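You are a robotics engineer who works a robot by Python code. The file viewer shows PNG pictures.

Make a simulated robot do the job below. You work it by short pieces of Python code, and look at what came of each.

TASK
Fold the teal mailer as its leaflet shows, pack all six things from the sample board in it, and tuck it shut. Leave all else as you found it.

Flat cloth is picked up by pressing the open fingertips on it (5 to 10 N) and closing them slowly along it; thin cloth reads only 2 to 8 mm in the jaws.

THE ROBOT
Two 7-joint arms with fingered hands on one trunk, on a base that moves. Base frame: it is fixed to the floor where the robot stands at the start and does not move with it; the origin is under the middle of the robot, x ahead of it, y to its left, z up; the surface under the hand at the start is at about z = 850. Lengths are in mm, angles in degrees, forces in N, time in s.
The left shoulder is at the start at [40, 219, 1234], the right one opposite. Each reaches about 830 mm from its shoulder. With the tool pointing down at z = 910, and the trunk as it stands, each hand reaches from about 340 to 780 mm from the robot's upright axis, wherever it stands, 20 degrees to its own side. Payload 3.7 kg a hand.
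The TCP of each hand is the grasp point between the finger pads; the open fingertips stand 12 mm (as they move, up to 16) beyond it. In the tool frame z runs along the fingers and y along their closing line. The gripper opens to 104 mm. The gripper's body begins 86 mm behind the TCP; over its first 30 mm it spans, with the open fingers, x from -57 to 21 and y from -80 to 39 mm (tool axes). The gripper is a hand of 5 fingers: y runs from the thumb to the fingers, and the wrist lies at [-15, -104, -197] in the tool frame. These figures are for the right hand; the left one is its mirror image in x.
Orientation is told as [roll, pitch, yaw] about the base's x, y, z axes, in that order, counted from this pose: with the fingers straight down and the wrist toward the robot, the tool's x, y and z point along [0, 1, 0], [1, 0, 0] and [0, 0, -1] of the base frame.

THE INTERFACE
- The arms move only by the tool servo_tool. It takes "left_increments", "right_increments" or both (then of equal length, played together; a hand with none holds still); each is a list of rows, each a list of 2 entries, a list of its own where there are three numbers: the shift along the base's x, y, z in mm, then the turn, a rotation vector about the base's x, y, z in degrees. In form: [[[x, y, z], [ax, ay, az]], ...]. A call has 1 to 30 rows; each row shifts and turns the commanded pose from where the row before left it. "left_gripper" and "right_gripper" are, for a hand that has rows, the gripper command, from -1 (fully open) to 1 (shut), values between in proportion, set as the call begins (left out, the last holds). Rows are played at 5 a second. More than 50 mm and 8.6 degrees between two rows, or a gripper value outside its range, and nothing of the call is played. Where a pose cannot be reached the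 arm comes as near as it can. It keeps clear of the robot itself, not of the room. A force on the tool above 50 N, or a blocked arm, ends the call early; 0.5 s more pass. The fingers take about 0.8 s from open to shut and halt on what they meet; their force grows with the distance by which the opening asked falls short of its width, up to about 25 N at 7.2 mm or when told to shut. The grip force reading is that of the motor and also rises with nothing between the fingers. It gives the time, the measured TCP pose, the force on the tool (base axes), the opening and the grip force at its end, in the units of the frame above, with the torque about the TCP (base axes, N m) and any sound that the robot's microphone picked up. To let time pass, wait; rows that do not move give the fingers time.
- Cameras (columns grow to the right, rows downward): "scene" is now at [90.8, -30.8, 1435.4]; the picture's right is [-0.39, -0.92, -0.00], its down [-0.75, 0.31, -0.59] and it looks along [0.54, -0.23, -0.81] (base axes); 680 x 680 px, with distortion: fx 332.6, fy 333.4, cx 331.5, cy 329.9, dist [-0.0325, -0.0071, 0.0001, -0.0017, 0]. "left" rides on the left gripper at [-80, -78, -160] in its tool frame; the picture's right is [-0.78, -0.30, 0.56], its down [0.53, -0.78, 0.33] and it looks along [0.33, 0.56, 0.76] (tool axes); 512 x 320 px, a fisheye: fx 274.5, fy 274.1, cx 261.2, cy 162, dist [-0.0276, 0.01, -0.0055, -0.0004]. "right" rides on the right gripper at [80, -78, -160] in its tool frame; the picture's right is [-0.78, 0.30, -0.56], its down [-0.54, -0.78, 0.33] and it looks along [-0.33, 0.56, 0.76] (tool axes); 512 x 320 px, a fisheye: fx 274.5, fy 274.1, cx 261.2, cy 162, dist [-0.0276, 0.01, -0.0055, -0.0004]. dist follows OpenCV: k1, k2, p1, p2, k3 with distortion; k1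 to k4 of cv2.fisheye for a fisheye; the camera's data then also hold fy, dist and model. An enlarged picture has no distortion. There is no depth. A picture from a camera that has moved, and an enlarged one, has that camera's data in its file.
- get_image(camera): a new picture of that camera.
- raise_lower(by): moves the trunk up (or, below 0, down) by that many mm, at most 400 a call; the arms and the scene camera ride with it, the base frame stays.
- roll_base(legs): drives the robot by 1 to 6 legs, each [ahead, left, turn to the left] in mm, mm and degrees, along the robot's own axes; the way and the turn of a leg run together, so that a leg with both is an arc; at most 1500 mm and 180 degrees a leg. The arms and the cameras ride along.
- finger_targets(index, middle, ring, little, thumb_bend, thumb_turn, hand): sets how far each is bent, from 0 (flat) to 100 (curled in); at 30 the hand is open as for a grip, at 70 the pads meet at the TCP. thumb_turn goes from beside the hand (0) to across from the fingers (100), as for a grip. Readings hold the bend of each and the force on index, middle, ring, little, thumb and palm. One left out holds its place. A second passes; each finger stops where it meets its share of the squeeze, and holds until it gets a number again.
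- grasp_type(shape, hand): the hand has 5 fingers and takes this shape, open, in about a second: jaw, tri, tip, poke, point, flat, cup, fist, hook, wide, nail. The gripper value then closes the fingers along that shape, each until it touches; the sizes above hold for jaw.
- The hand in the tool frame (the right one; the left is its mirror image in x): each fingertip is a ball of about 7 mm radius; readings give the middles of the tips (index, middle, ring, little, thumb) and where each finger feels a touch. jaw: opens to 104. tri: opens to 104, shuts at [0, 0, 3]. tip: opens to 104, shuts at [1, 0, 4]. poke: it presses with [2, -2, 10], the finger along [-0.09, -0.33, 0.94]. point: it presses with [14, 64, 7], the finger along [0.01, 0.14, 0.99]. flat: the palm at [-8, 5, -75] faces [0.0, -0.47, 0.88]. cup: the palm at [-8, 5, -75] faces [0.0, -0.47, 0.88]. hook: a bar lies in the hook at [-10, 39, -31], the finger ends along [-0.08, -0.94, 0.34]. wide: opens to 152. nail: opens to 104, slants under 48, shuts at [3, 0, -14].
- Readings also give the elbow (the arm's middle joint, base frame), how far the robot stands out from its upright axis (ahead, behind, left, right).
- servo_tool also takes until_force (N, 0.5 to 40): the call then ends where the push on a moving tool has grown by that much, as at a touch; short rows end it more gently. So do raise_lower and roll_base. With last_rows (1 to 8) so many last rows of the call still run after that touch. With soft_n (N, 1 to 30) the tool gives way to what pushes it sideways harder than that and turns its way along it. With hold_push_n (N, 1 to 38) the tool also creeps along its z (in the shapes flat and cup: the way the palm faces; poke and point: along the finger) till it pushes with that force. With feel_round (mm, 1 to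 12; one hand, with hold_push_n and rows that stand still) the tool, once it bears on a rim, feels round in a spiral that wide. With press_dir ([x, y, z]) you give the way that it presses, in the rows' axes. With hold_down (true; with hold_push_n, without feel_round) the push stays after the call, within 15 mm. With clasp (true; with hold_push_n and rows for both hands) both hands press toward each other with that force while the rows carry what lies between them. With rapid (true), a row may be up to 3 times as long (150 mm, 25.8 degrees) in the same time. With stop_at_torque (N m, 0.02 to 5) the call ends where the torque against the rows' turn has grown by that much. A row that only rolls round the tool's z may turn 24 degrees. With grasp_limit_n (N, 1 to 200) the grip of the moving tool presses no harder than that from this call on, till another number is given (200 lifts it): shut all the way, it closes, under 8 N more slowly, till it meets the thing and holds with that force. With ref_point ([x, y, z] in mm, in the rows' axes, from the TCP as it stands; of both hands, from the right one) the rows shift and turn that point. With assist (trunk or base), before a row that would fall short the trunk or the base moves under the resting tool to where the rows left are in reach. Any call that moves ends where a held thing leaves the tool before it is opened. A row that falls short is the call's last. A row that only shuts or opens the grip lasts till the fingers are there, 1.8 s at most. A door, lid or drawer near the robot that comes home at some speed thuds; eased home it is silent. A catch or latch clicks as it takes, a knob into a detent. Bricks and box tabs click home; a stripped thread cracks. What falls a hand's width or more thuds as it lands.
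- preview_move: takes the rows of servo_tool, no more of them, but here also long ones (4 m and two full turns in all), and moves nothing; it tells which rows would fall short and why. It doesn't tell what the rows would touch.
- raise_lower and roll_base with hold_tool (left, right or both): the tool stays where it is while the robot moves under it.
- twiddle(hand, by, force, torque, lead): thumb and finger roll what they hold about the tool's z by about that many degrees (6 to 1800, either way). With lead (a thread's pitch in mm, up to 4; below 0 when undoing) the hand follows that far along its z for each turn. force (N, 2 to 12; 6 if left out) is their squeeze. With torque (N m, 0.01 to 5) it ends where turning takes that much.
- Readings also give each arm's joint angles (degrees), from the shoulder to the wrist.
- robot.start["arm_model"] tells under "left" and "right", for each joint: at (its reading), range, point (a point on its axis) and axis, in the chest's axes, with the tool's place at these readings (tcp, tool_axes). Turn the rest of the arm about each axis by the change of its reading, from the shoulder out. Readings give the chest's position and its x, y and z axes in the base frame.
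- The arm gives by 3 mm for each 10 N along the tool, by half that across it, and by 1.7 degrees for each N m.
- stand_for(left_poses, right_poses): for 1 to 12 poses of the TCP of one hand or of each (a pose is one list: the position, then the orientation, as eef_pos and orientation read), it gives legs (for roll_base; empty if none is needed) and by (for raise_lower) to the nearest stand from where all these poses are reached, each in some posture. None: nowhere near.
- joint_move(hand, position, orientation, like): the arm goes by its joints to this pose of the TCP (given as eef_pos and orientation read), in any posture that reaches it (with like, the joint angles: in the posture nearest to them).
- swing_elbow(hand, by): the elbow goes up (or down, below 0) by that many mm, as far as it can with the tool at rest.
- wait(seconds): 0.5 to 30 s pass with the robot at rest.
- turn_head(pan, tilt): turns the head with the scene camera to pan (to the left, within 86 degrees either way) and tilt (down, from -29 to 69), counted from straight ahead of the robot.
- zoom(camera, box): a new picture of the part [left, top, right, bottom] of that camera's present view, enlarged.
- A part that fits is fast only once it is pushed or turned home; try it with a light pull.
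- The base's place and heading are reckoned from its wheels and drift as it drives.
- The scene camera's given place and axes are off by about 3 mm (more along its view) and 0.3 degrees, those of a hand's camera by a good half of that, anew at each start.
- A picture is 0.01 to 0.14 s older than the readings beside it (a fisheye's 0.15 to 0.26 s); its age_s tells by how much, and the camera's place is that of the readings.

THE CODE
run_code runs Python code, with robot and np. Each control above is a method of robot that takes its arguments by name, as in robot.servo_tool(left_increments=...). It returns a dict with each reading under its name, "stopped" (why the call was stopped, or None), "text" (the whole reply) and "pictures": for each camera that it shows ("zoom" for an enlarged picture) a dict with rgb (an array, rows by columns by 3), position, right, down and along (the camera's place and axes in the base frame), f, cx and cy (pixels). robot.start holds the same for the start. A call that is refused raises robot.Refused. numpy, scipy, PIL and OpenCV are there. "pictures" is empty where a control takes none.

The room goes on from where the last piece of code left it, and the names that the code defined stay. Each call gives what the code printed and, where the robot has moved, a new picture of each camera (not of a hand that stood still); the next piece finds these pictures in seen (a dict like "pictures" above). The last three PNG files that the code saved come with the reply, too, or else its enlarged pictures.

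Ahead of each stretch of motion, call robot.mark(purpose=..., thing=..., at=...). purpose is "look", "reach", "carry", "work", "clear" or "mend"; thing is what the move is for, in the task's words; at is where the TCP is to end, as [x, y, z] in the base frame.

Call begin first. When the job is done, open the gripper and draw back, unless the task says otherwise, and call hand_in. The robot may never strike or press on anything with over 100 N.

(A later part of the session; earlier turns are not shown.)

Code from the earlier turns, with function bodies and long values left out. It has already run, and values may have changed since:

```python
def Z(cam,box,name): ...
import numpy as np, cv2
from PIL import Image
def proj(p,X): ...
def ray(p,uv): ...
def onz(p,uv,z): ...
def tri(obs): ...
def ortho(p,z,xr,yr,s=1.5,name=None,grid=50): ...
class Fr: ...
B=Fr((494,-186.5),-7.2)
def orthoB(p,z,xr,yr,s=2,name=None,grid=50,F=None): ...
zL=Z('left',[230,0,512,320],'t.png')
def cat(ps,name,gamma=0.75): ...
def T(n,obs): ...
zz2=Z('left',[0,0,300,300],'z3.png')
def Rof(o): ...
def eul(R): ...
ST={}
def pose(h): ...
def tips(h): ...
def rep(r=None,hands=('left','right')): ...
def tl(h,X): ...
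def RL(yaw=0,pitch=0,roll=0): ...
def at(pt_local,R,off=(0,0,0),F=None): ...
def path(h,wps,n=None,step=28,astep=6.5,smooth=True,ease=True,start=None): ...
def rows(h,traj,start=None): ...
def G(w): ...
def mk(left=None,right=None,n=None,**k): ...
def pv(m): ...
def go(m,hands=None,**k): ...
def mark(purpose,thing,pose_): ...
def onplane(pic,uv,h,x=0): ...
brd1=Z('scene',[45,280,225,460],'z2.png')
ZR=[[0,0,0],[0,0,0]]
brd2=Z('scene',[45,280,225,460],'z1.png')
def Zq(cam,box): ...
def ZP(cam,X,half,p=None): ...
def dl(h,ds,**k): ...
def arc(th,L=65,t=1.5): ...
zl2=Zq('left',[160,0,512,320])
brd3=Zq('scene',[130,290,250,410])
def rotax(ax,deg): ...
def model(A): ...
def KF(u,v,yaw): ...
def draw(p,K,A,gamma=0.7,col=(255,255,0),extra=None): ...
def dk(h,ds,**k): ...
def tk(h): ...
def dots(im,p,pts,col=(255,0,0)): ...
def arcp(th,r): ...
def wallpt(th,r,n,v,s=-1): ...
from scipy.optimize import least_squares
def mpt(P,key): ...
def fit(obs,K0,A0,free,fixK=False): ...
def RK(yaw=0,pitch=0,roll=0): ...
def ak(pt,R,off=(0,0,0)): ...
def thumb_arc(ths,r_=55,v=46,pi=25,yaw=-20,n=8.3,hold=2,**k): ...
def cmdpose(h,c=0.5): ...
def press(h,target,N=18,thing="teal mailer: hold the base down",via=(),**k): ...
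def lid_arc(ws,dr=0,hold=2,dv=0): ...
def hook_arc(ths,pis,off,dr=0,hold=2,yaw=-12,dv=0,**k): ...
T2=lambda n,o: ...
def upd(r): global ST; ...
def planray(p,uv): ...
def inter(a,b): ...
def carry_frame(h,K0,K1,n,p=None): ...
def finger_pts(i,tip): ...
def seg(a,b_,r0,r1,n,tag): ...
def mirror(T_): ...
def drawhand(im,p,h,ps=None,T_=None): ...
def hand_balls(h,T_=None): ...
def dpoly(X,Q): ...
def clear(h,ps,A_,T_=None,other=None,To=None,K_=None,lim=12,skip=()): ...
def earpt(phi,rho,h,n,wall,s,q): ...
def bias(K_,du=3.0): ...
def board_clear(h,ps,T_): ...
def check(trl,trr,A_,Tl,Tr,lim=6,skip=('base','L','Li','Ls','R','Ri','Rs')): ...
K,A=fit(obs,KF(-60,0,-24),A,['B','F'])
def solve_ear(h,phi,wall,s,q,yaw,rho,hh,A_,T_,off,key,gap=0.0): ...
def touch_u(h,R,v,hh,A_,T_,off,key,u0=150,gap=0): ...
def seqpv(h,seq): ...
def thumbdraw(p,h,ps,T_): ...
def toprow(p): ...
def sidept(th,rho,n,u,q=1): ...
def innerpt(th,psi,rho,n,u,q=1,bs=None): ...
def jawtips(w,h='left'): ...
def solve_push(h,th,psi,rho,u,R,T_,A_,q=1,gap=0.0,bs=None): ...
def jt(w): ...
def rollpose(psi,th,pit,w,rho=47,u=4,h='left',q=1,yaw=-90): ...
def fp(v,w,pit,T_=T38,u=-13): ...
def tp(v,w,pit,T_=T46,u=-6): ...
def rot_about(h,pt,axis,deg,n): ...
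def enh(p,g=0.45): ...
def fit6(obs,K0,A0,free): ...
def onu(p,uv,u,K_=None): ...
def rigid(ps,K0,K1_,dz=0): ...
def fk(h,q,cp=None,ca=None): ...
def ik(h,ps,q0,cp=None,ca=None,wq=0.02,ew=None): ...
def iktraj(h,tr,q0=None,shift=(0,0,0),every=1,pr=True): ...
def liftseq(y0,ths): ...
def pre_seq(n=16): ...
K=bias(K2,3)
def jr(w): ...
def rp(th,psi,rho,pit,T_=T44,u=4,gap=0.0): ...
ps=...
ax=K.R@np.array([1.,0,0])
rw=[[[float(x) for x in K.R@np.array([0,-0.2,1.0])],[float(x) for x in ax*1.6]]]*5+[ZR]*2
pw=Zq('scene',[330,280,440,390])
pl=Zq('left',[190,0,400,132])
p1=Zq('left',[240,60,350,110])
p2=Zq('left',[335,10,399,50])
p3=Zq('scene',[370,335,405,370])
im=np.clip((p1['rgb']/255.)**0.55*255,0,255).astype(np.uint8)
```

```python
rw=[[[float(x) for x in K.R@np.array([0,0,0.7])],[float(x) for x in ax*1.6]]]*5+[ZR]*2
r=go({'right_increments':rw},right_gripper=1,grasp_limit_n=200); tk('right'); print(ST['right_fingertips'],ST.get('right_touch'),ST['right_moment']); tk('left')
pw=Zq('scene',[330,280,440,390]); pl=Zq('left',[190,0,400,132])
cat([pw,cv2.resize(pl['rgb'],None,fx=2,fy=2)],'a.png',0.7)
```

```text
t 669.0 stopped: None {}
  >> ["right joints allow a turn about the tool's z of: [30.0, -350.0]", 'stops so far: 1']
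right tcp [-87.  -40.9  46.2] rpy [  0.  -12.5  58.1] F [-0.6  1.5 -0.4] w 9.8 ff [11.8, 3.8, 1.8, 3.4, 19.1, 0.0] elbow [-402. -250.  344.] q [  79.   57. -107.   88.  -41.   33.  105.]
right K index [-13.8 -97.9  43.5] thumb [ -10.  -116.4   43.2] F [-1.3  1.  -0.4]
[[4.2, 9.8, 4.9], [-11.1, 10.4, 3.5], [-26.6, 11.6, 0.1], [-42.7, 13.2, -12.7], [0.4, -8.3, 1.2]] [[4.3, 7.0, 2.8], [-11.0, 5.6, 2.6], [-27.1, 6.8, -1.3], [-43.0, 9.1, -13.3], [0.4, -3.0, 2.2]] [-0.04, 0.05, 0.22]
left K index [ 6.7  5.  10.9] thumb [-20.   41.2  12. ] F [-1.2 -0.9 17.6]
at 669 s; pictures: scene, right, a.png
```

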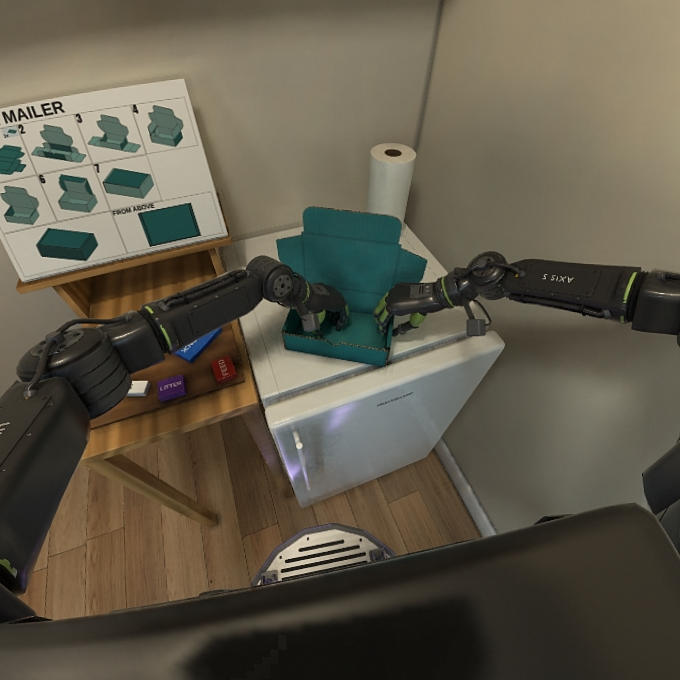

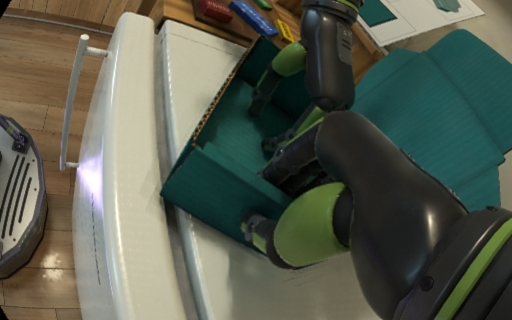

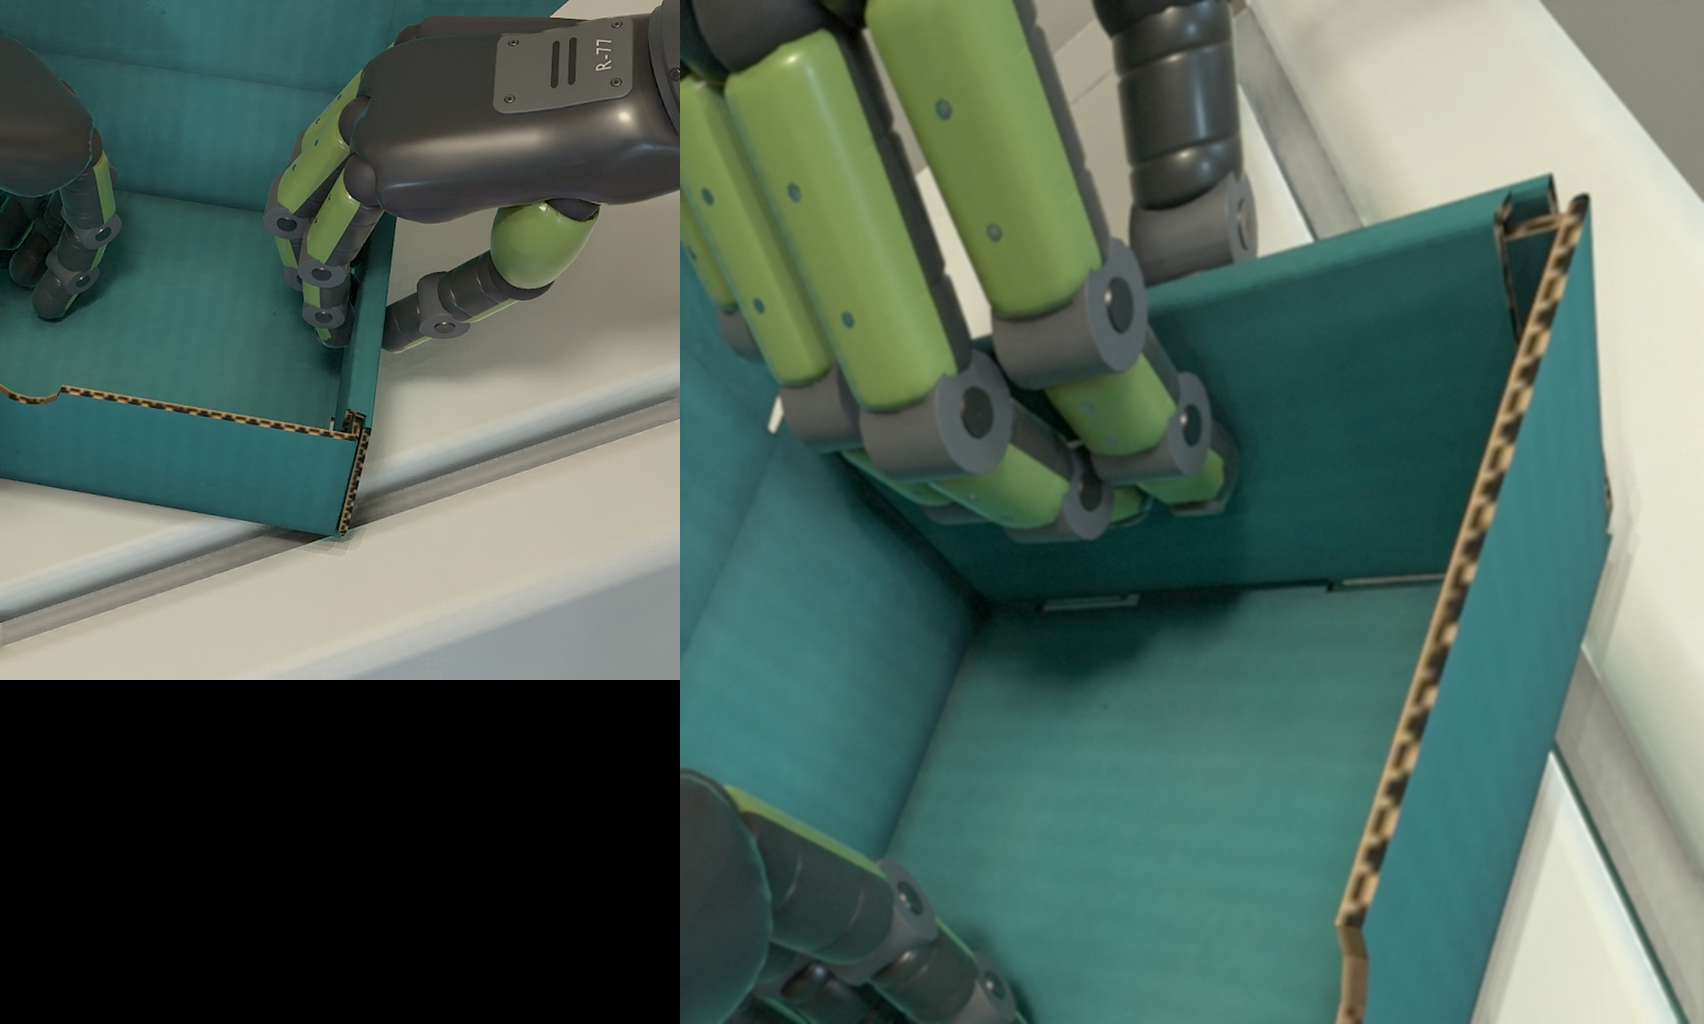

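```python
mark("work","press the right tabs into their slots",pose('right'))
rw=[[[float(x) for x in K.R@np.array([0,0.1,-1.0])],[float(x) for x in -ax*2.6]]]*8+[ZR]*2
r=go({'right_increments':rw},right_gripper=1,grasp_limit_n=200); tk('right'); print(ST['right_fingertips'],ST.get('right_touch'),ST['right_moment']); tk('left')
pw=Zq('scene',[330,280,440,390]); pl=Zq('left',[190,0,400,132])
cat([pw,cv2.resize(pl['rgb'],None,fx=2,fy=2)],'a.png',0.7)
```

```text
t 671.6 stopped: None {}
  >> ["right joints allow a turn about the tool's z of: [10.0, -320.0]", 'stops so far: 1']
right tcp [-84.7 -39.1  43. ] rpy [-0.1  7.6 57.9] F [-3.8  2.7  7.9] w 9.2 ff [15.5, 4.2, 0.9, 0.2, 20.3, 0.0] elbow [-339. -217.  401.] q [  97.   45. -126.   88.  -59.   35.  134.]
right K index [-12.4 -97.3  38.3] thumb [  -8.6 -115.9   42.2] F [-4.7  0.3  7.9]
[[3.8, 9.0, 3.5], [-11.3, 10.6, 1.3], [-26.7, 10.0, -0.5], [-41.8, 9.2, -13.0], [0.0, -9.9, 2.1]] [[3.1, 5.0, 3.7], [-10.8, 5.8, 3.2], [-26.6, 4.1, -0.6], None, [0.2, -5.5, 1.4]] [0.06, -0.02, 0.1]
left K index [ 6.6  5.4 11. ] thumb [-20.2  41.5  11.9] F [-0.8 -1.4 18.7]
at 672 s; pictures: scene, right, a.png
```

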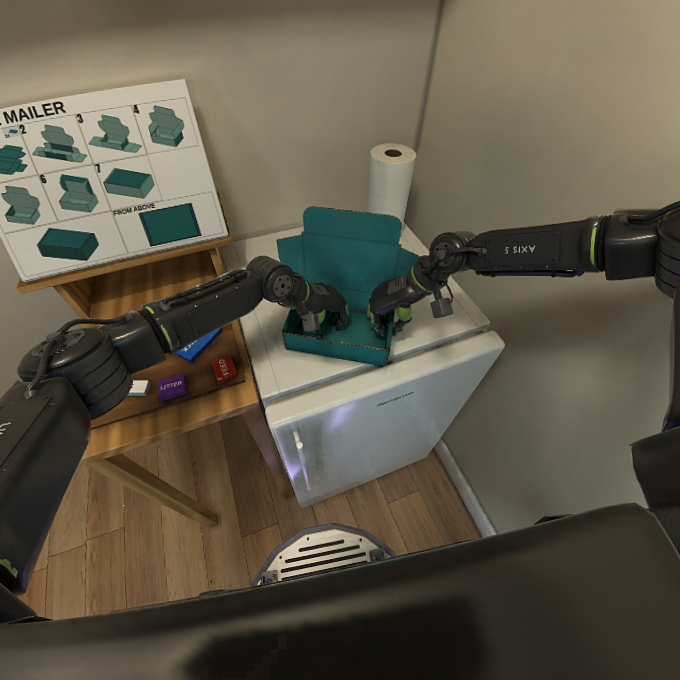

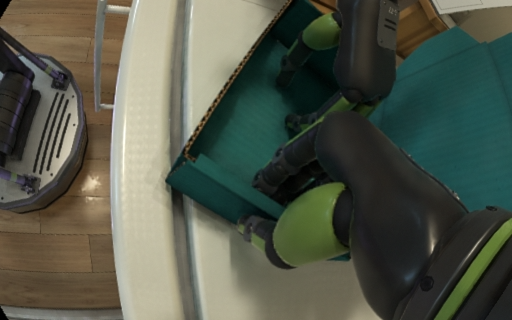

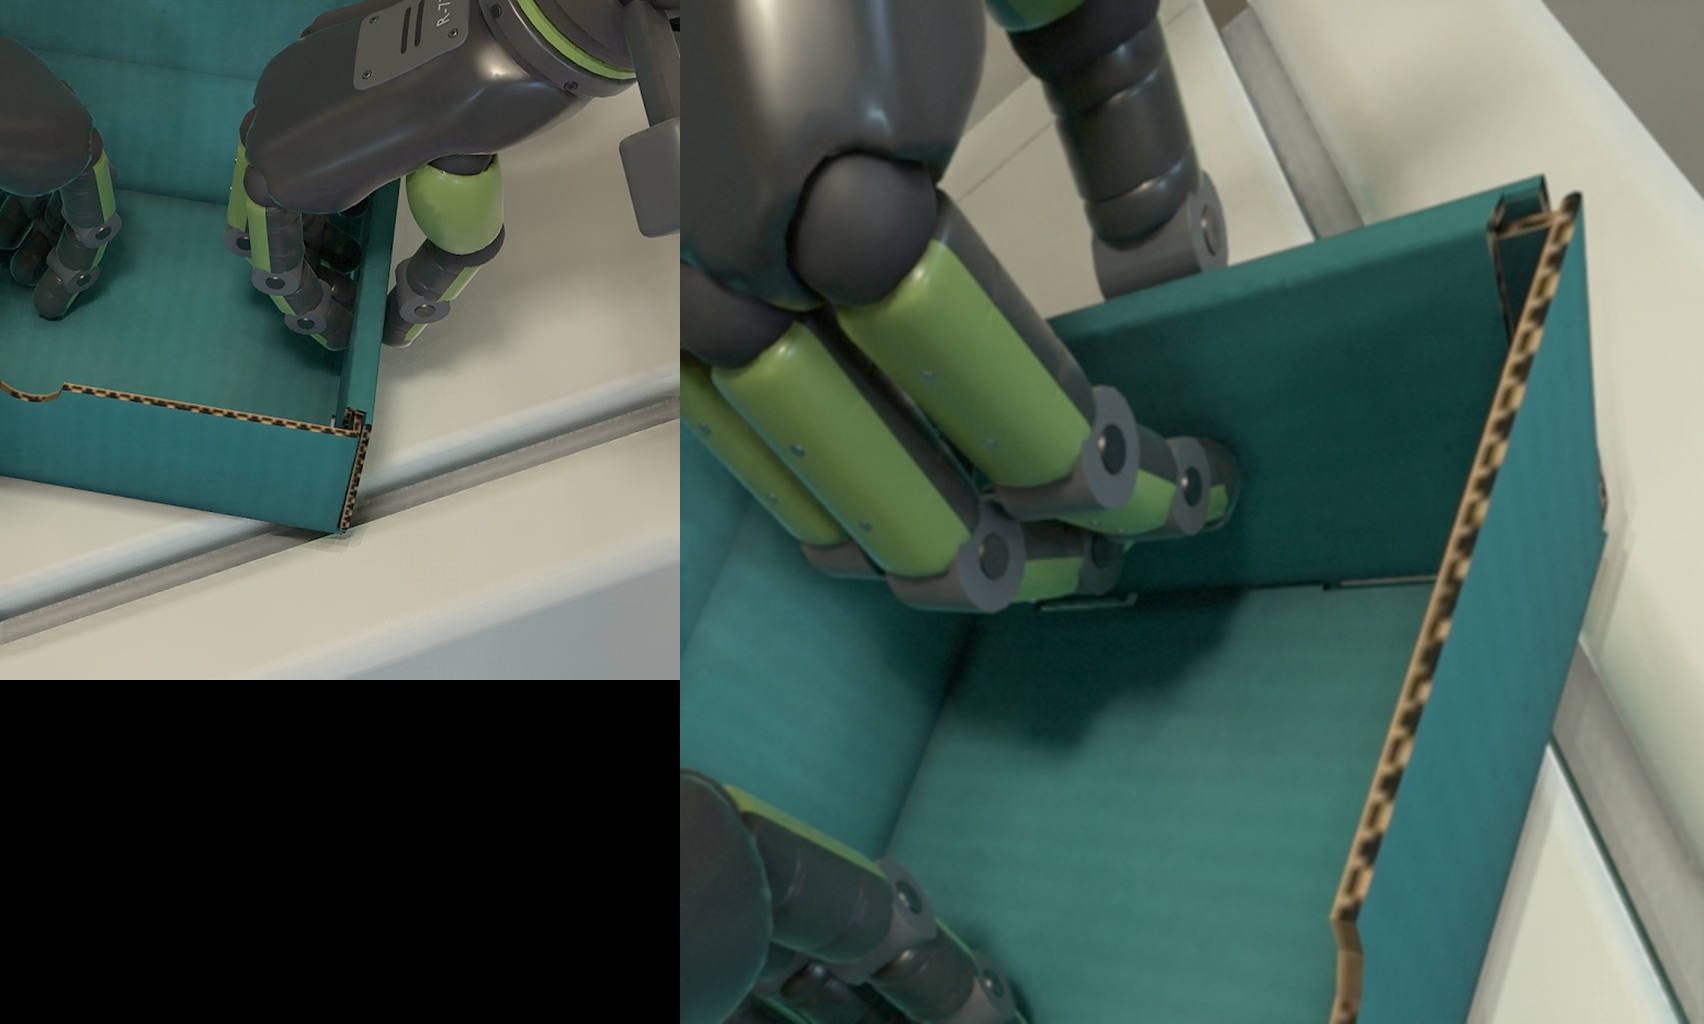

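```python
rw=[[[float(x) for x in K.R@np.array([-0.2,0,-2.0])],[float(x) for x in -ax*1.0]]]*7+[ZR]*1
r=go({'right_increments':rw},right_gripper=1,until_force=24); tk('right'); print(ST['right_fingertips'],ST.get('right_touch'),ST['right_moment']); tk('left')
pw=Zq('scene',[330,280,440,390]); pl=Zq('left',[190,0,400,132])
cat([pw,cv2.resize(pl['rgb'],None,fx=2,fy=2)],'a.png',0.7)
```

```text
t 673.4 stopped: None {'heard': 'click, click'}
  >> ["right joints allow a turn about the tool's z of: [10.0, -160.0]", 'heard: click, click', 'stops so far: 1']
right tcp [-83.3 -38.3  40.9] rpy [-0.9 14.1 57.6] F [-6.1 -1.  28.1] w 10.1 ff [16.6, 4.5, 0.4, 0.0, 25.4, 0.0] elbow [-323. -205.  406.] q [  97.   40. -127.   87.  -66.   38.  143.]
right K index [-11.9 -97.4  38.6] thumb [  -7.8 -116.3   42.2] F [-4.7 -4.1 28.1]
[[4.2, 7.3, 0.5], [-10.9, 8.0, 0.1], [-27.5, 8.8, -2.4], [-41.8, 9.2, -13.0], [-0.1, -11.9, 1.6]] [[4.2, 2.5, 2.5], [-10.2, 3.2, 3.4], [-27.1, 1.9, -0.8], None, [0.2, -7.2, 0.5]] [0.04, -0.01, -0.02]
left K index [5.5 5.3 9.7] thumb [-21.7  39.5  11.4] F [ 0.1  0.8 17.1]
at 673 s; pictures: scene, right, a.png
```

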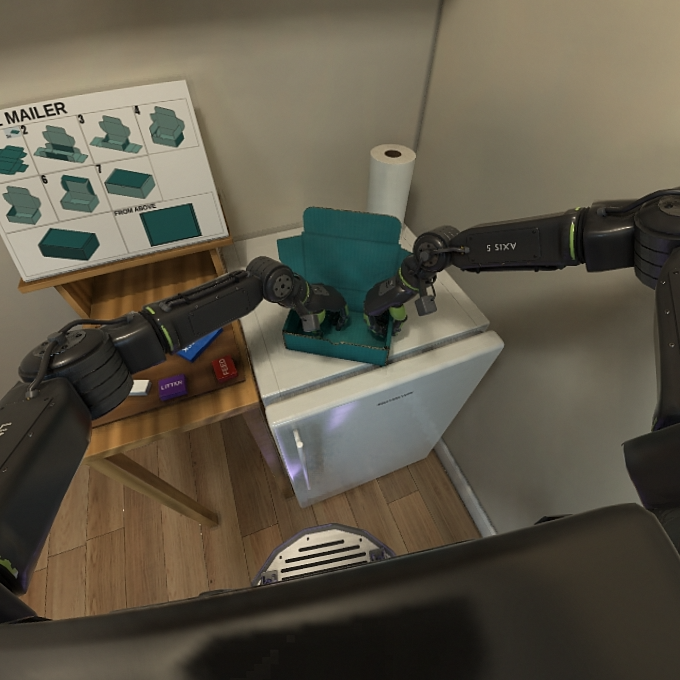

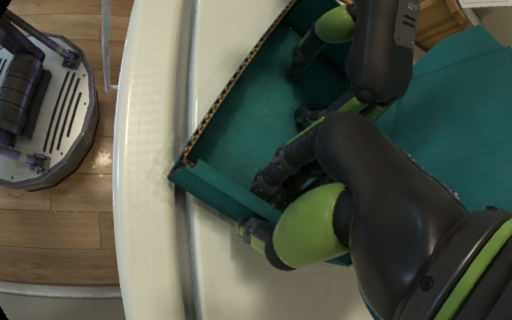

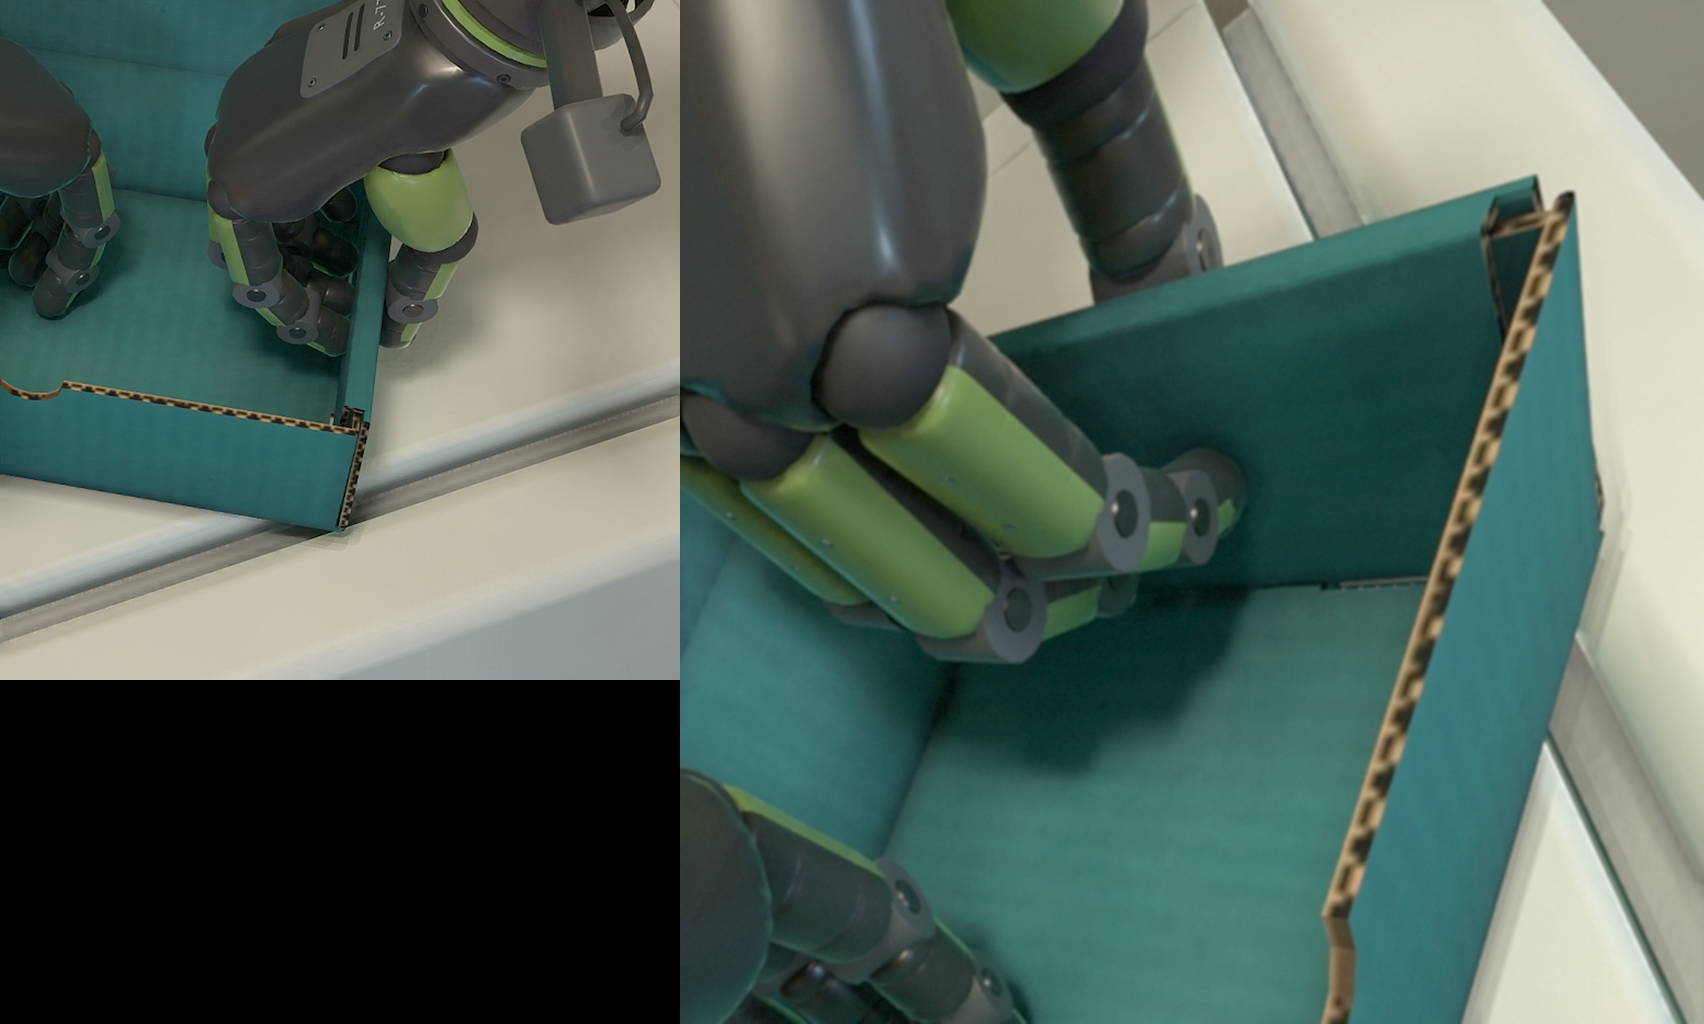

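```python
A.update(R=90,Rs=88,Ri=92,FR=90,BR=90)
pa=Zq('scene',[85,300,255,440]); pb=Zq('scene',[150,315,250,415])
cat([pa,pb],'a.png',0.8)
cat([robot.start['pictures']['left'],robot.start['pictures']['right']],'b.png',0.8)
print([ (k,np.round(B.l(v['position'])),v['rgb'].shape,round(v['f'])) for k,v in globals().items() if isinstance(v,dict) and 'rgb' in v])
```

```text
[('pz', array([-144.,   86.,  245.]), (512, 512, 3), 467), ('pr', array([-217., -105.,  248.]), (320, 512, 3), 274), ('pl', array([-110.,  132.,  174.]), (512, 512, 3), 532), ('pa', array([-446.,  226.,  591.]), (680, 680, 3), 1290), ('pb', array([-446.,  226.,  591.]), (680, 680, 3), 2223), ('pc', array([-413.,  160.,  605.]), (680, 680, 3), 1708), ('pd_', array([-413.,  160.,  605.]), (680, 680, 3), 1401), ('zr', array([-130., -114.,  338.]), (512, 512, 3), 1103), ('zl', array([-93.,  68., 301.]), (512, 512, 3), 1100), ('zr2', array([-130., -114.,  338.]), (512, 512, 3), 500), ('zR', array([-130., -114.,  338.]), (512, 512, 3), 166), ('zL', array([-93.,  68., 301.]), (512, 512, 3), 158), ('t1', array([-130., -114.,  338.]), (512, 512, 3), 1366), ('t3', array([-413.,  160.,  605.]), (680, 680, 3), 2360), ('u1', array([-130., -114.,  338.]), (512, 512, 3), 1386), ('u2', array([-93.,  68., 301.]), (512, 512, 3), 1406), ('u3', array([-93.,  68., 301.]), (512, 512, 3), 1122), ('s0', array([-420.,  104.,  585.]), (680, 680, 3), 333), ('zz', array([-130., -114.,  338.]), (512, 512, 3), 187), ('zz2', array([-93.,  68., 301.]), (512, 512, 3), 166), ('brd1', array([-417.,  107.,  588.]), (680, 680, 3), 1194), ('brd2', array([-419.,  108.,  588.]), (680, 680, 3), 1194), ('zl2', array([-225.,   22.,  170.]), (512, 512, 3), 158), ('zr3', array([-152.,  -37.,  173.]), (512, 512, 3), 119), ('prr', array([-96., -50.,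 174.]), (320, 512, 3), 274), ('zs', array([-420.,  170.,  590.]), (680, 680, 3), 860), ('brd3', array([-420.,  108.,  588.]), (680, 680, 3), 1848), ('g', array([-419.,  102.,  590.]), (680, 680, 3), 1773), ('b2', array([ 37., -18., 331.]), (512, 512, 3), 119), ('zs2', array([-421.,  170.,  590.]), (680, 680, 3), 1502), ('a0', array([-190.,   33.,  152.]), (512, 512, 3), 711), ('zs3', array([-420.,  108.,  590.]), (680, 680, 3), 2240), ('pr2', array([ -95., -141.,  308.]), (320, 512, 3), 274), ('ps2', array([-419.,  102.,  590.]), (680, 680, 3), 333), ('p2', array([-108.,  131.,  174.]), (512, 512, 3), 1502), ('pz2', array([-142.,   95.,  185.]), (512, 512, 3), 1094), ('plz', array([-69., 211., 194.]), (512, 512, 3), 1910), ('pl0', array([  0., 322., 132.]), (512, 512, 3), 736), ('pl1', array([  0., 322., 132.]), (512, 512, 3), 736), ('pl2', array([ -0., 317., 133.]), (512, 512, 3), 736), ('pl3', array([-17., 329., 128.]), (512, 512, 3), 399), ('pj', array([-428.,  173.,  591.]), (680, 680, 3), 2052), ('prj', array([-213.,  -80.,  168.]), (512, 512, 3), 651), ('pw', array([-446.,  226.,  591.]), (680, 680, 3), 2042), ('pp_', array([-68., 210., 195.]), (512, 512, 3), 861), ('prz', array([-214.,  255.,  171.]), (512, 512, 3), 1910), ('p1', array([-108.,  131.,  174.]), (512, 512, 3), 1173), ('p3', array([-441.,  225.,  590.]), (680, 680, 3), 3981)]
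at 673 s; pictures: a.png, b.png
```

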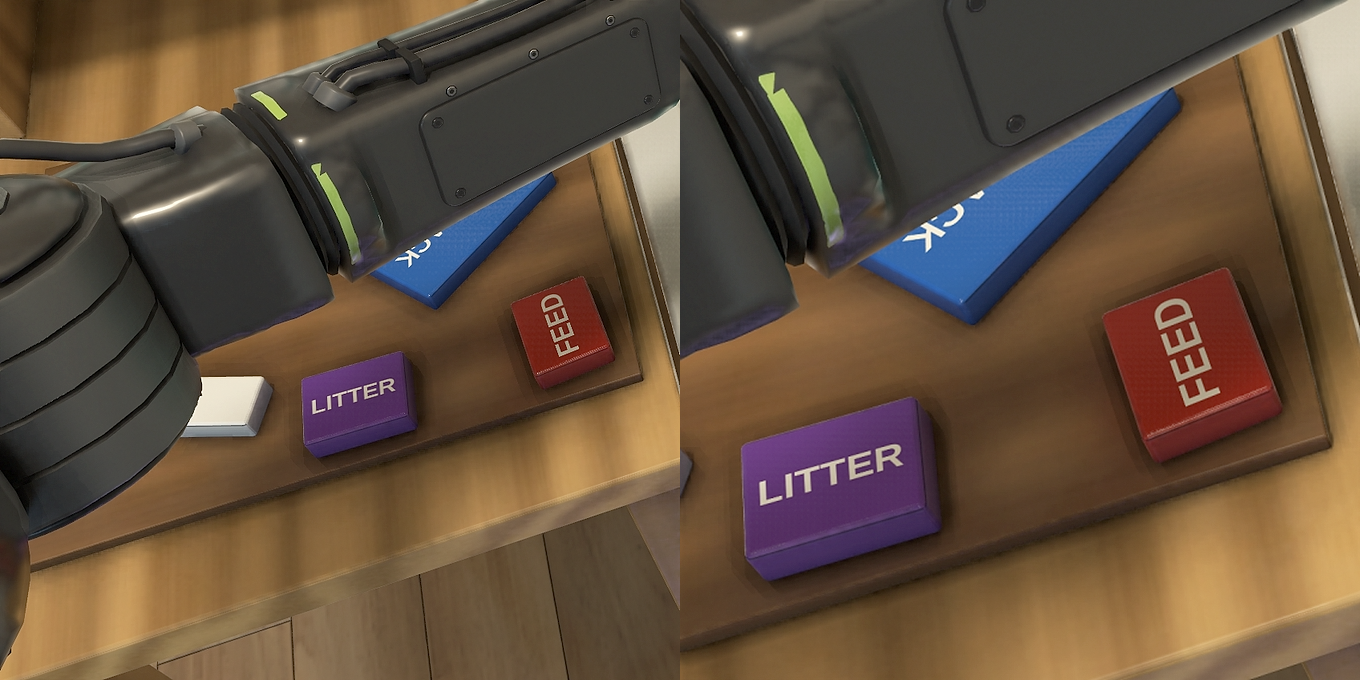

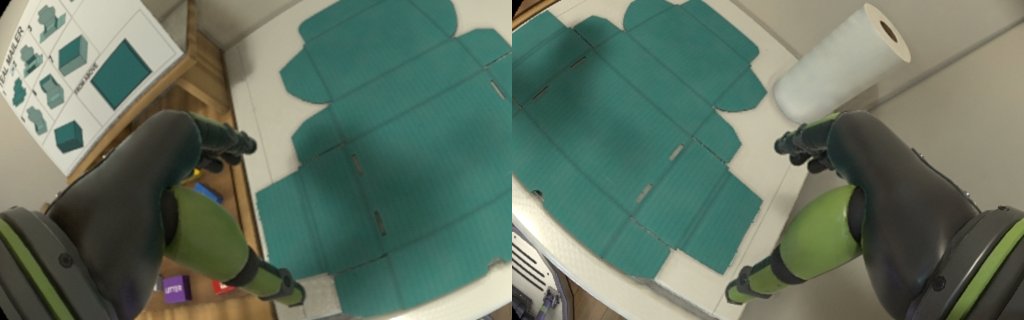

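```python
cat([brd1,brd2],'a.png',0.8); cat([brd3,ps],'b.png',0.8)
```

```text
Traceback (most recent call last):
  File "code224", line 1, in <module>
    cat([brd1,brd2],'a.png',0.8); cat([brd3,ps],'b.png',0.8)
                                  ~~~^^^^^^^^^^^^^^^^^^^^^^^
  File "code10", line 8, in cat
    ims=[p['rgb'] if isinstance(p,dict) else p for p in ps]; h=max(i.shape[0] for i in ims)
                                                               ~~~^^^^^^^^^^^^^^^^^^^^^^^^^
  File "code10", line 8, in <genexpr>
    ims=[p['rgb'] if isinstance(p,dict) else p for p in ps]; h=max(i.shape[0] for i in ims)
                                                                   ^^^^^^^
AttributeError: 'tuple' object has no attribute 'shape'
at 673 s; pictures: a.png
```

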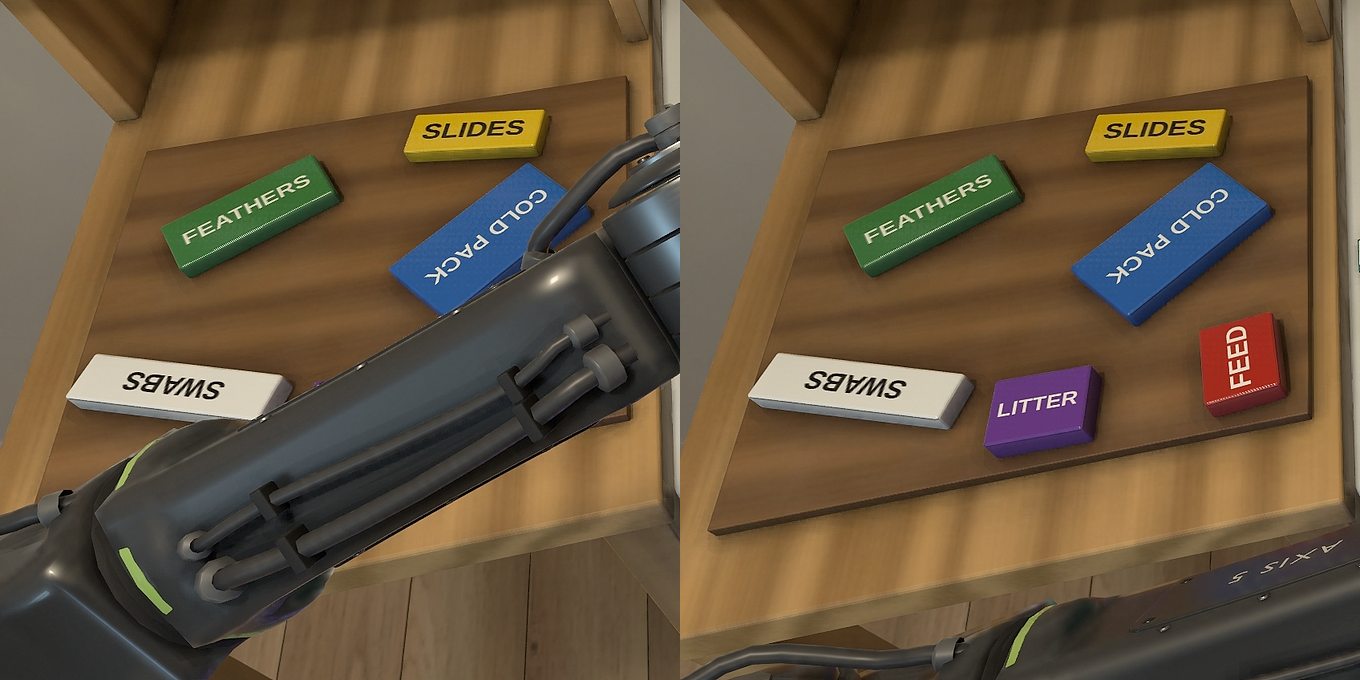

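```python
def crop(p,x0,y0,w,h,s=4):
    im=np.clip((p['rgb'][y0:y0+h,x0:x0+w]/255.)**0.7*255,0,255).astype(np.uint8); im=cv2.resize(im,None,fx=s,fy=s,interpolation=cv2.INTER_CUBIC).copy()
    for x in range((x0//20+1)*20,x0+w,20):
        cv2.line(im,(int((x-x0+.5)*s),0),(int((x-x0+.5)*s),8),(255,255,255),1); cv2.putText(im,str(x),(int((x-x0)*s)-12,20),0,0.4,(255,255,255),1)
    for y in range((y0//20+1)*20,y0+h,20):
        cv2.line(im,(0,int((y-y0+.5)*s)),(8,int((y-y0+.5)*s)),(255,255,255),1); cv2.putText(im,str(y),(10,int((y-y0)*s)+5),0,0.4,(255,255,255),1)
    return im
Image.fromarray(crop(brd2,370,90,260,350,4)).save('a.png'); Image.fromarray(crop(brd2,50,130,390,340,4)).save('b.png')
```

```text
at 673 s; pictures: a.png, b.png
```

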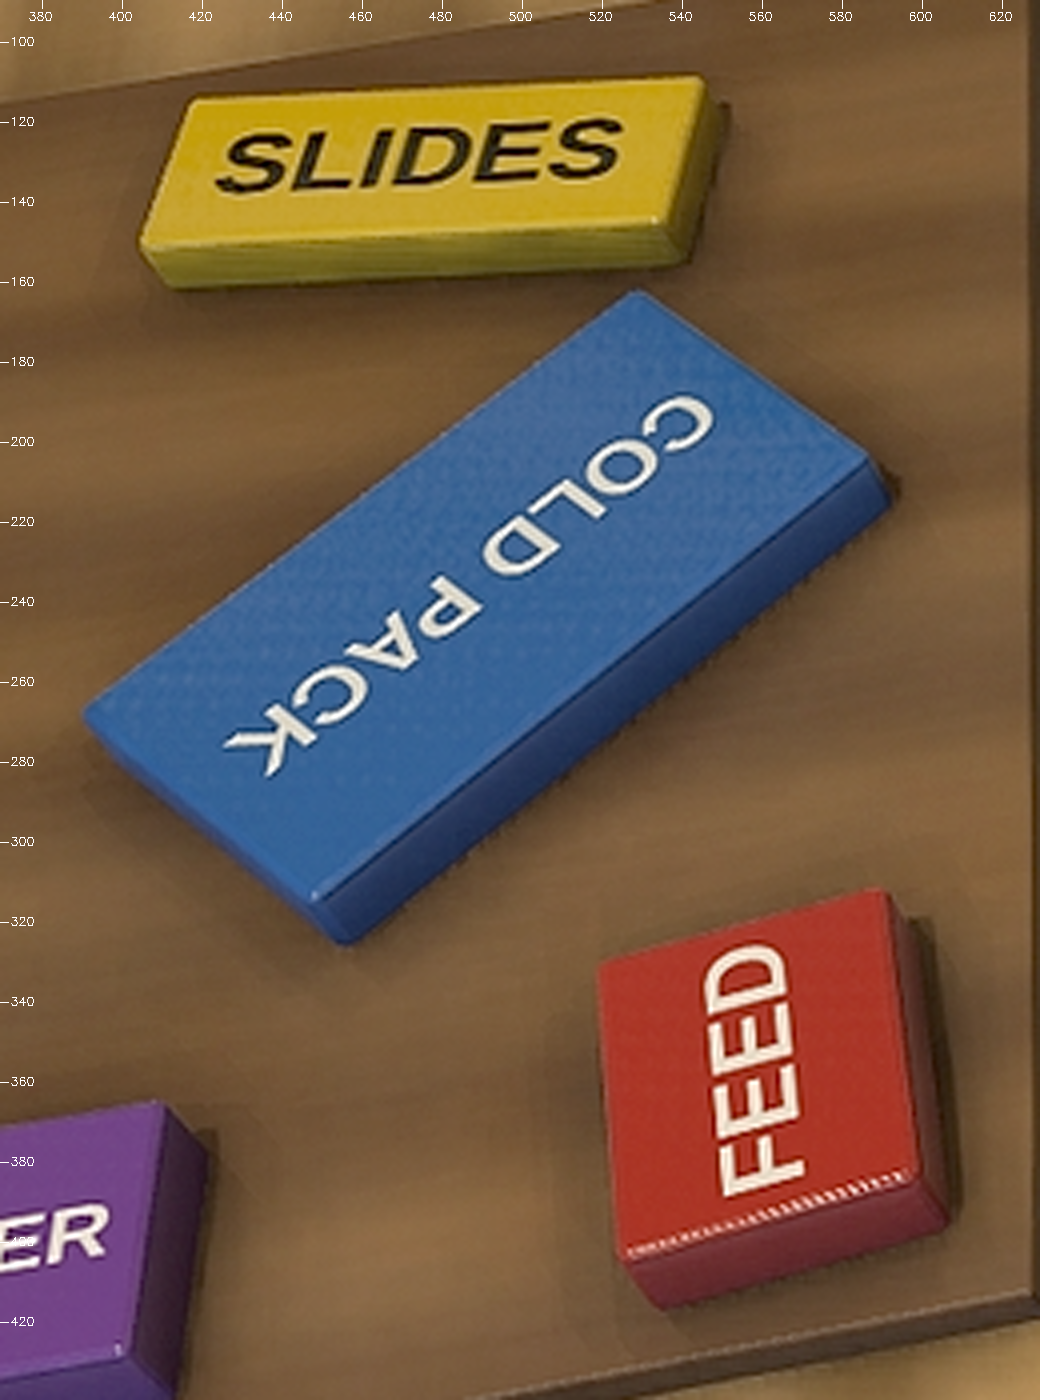

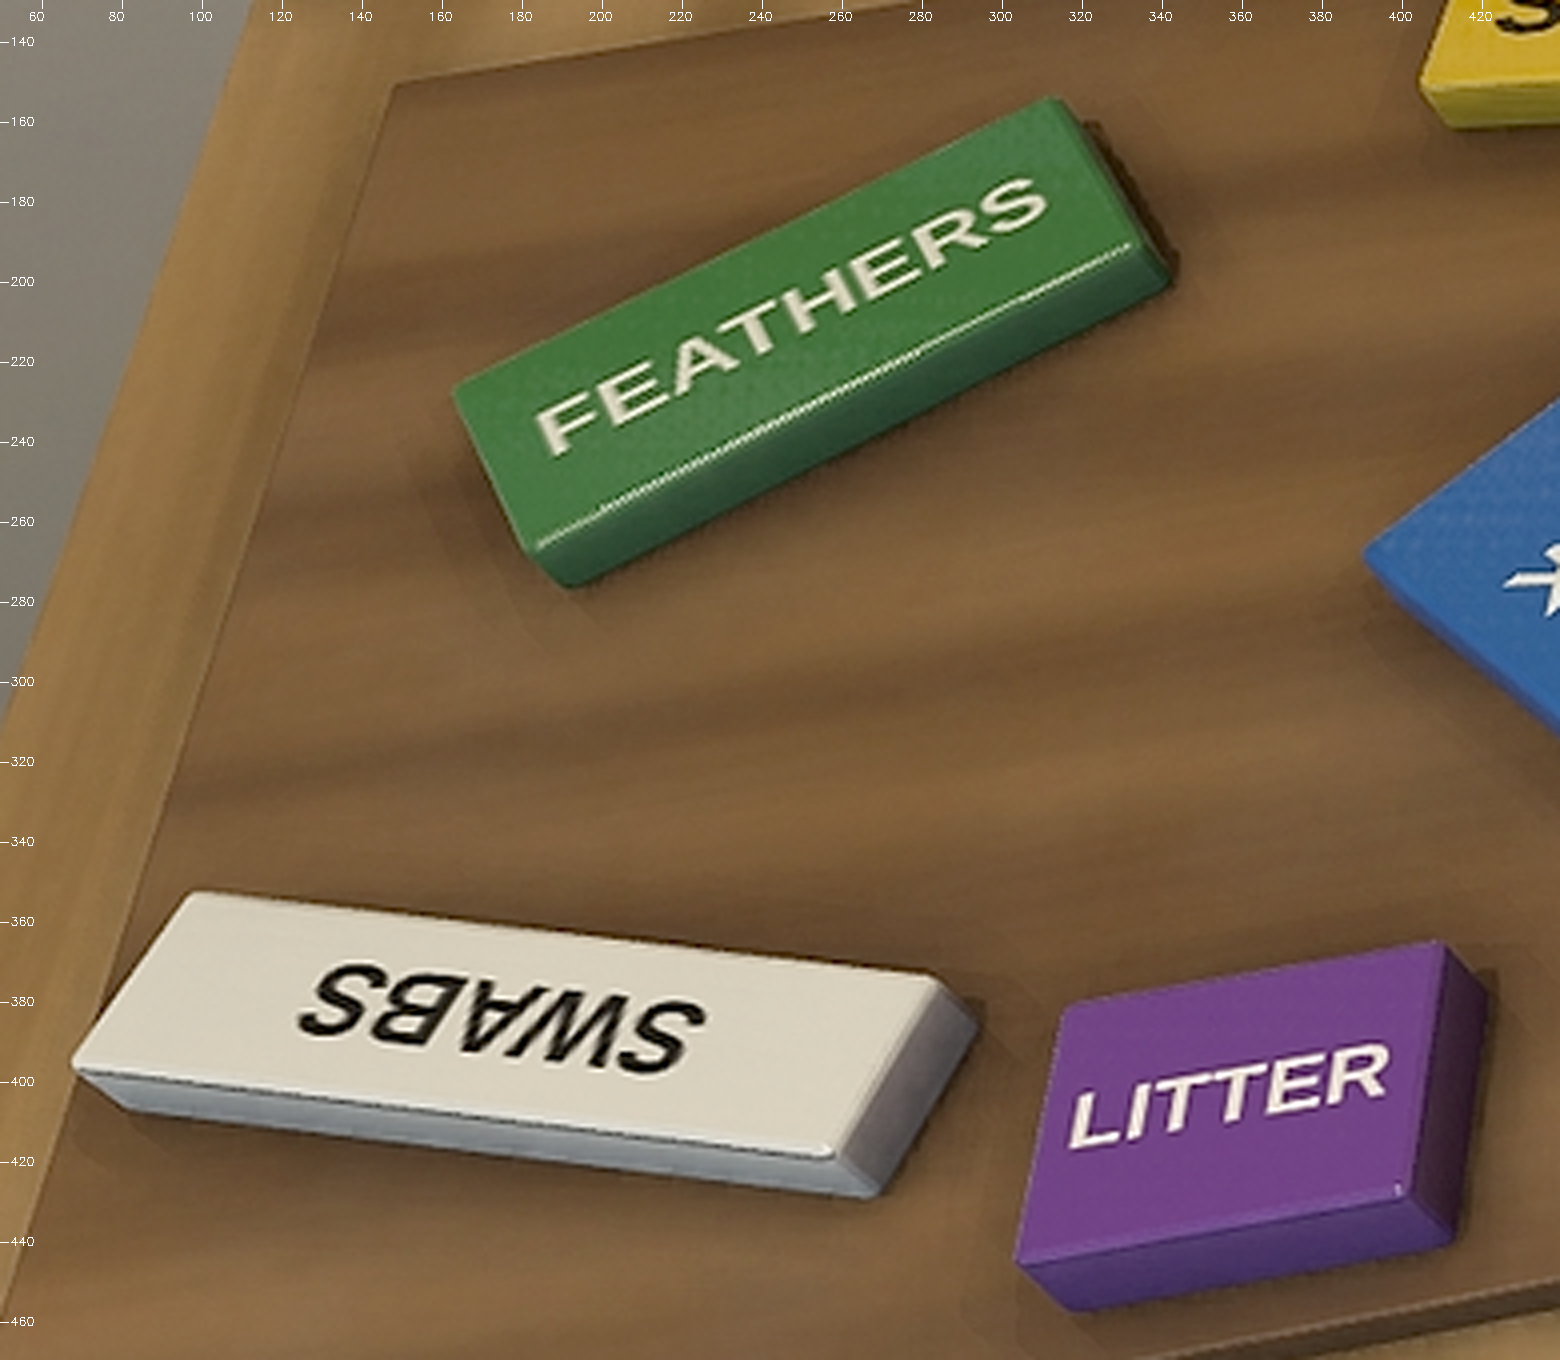

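```python
ca=lambda x,y:(370+(x+.5)/4-.5,90+(y+.5)/4-.5); cb=lambda x,y:(50+(x+.5)/4-.5,130+(y+.5)/4-.5)
PK={'SLIDES':(ca,[(190,98),(702,74),(657,222),(138,248)],{3:(168,291),2:(688,263),1:(724,115)}),
'COLD PACK':(ca,[(80,713),(636,287),(872,456),(314,900)],{3:(343,949),2:(897,500)}),
'FEED':(ca,[(596,963),(885,885),(916,1176),(618,1258)],{3:(660,1311),2:(952,1226),1:(918,935)}),
'FEATHERS':(cb,[(451,391),(1056,93),(1141,241),(531,553)],{3:(568,592),2:(1175,282)}),
'SWABS':(cb,[(192,889),(936,975),(835,1158),(70,1066)],{3:(127,1110),2:(877,1200),1:(981,1022)}),
'LITTER':(cb,[(1066,1003),(1441,938),(1403,1196),(1014,1263)],{3:(1069,1315),2:(1453,1245),1:(1490,992)})}
SG=np.array([(1,1),(1,-1),(-1,-1),(-1,1)])
def cub(x,w0=7.):
    "x: u,v,yaw,du,dv,h ; corners top 0-3, bottom 4-7 in the room frame"
    c,s=np.cos(np.radians(x[2])),np.sin(np.radians(x[2])); q=SG*[x[3]/2,x[4]/2]; P=np.c_[x[0]+q[:,0]*c-q[:,1]*s,x[1]+q[:,0]*s+q[:,1]*c]
    return np.r_[np.c_[P,np.full(4,w0+x[5])],np.c_[P,np.full(4,w0)]]
TH={}
for nm,(f_,top,bot) in PK.items():
    ob=[(i,f_(*t)) for i,t in enumerate(top)]+[(4+i,f_(*t)) for i,t in bot.items()]
    c0=np.mean([B.l(onz(brd2,f_(*t),B.o[2]+22)) for t in top],0)
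    s=least_squares(lambda x:np.concatenate([proj(brd2,B.w(cub(x)[i]))-uv for i,uv in ob]),[c0[0],c0[1],0,40,60,15])
    TH[nm]=s.x; print(nm,np.round(s.x,1),'rms',round(float(np.sqrt(np.mean(s.fun**2))),2))
def drawth(p,TH_,F_=None,w0=7.,gamma=0.75,im=None):
    im=np.clip((p['rgb']/255.)**gamma*255,0,255).astype(np.uint8).copy() if im is None else im
    for nm,x in TH_.items():
        X=(F_ or B).w(cub(x,x[6] if len(x)>6 else w0))
        if ((X-p['position'])@p['along']).min()<5: continue
        for a,b in((0,1),(1,2),(2,3),(3,0),(4,5),(5,6),(6,7),(7,4),(0,4),(1,5),(2,6),(3,7)):
            uv=proj(p,np.linspace(X[a],X[b],4)); cv2.polylines(im,[np.round(uv*8).astype(np.int32)],False,(0,255,255) if a<4 and b<4 else (255,255,0),1,cv2.LINE_AA,3)
    return im
cat([drawth(brd2,TH),drawth(pb,TH)],'a.png',1)
for uv in((627-0,76),(630,417),(29,531),(148,151)): print(np.round(B.l(onz(brd2,uv,B.o[2]+7)),1))
cat([drawth(p_,TH) for p_ in(zl2,zL,zz2)],'b.png',1)
```

```text
SLIDES [146.6 360.3  -9.   31.2  80.2  10.6] rms 0.42
COLD PACK [ 58.3 345.3  40.6  54.7  98.6  11.5] rms 0.48
FEED [-37.1 302.7   6.1  48.4  38.7  14.5] rms 0.43
FEATHERS [111.9 487.9  27.5  38.2  88.3  10. ] rms 0.27
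SWABS [ -8.1 503.1 -19.9  27.  108.   12. ] rms 0.46
LITTER [-43.6 405.1  -1.2  38.9  48.1  14.8] rms 0.21
[183.8 269.8   7. ]
[-74.6 269.    7. ]
[-72.3 565.5   7. ]
[184.5 566.3   7. ]
at 673 s; pictures: a.png, b.png
```

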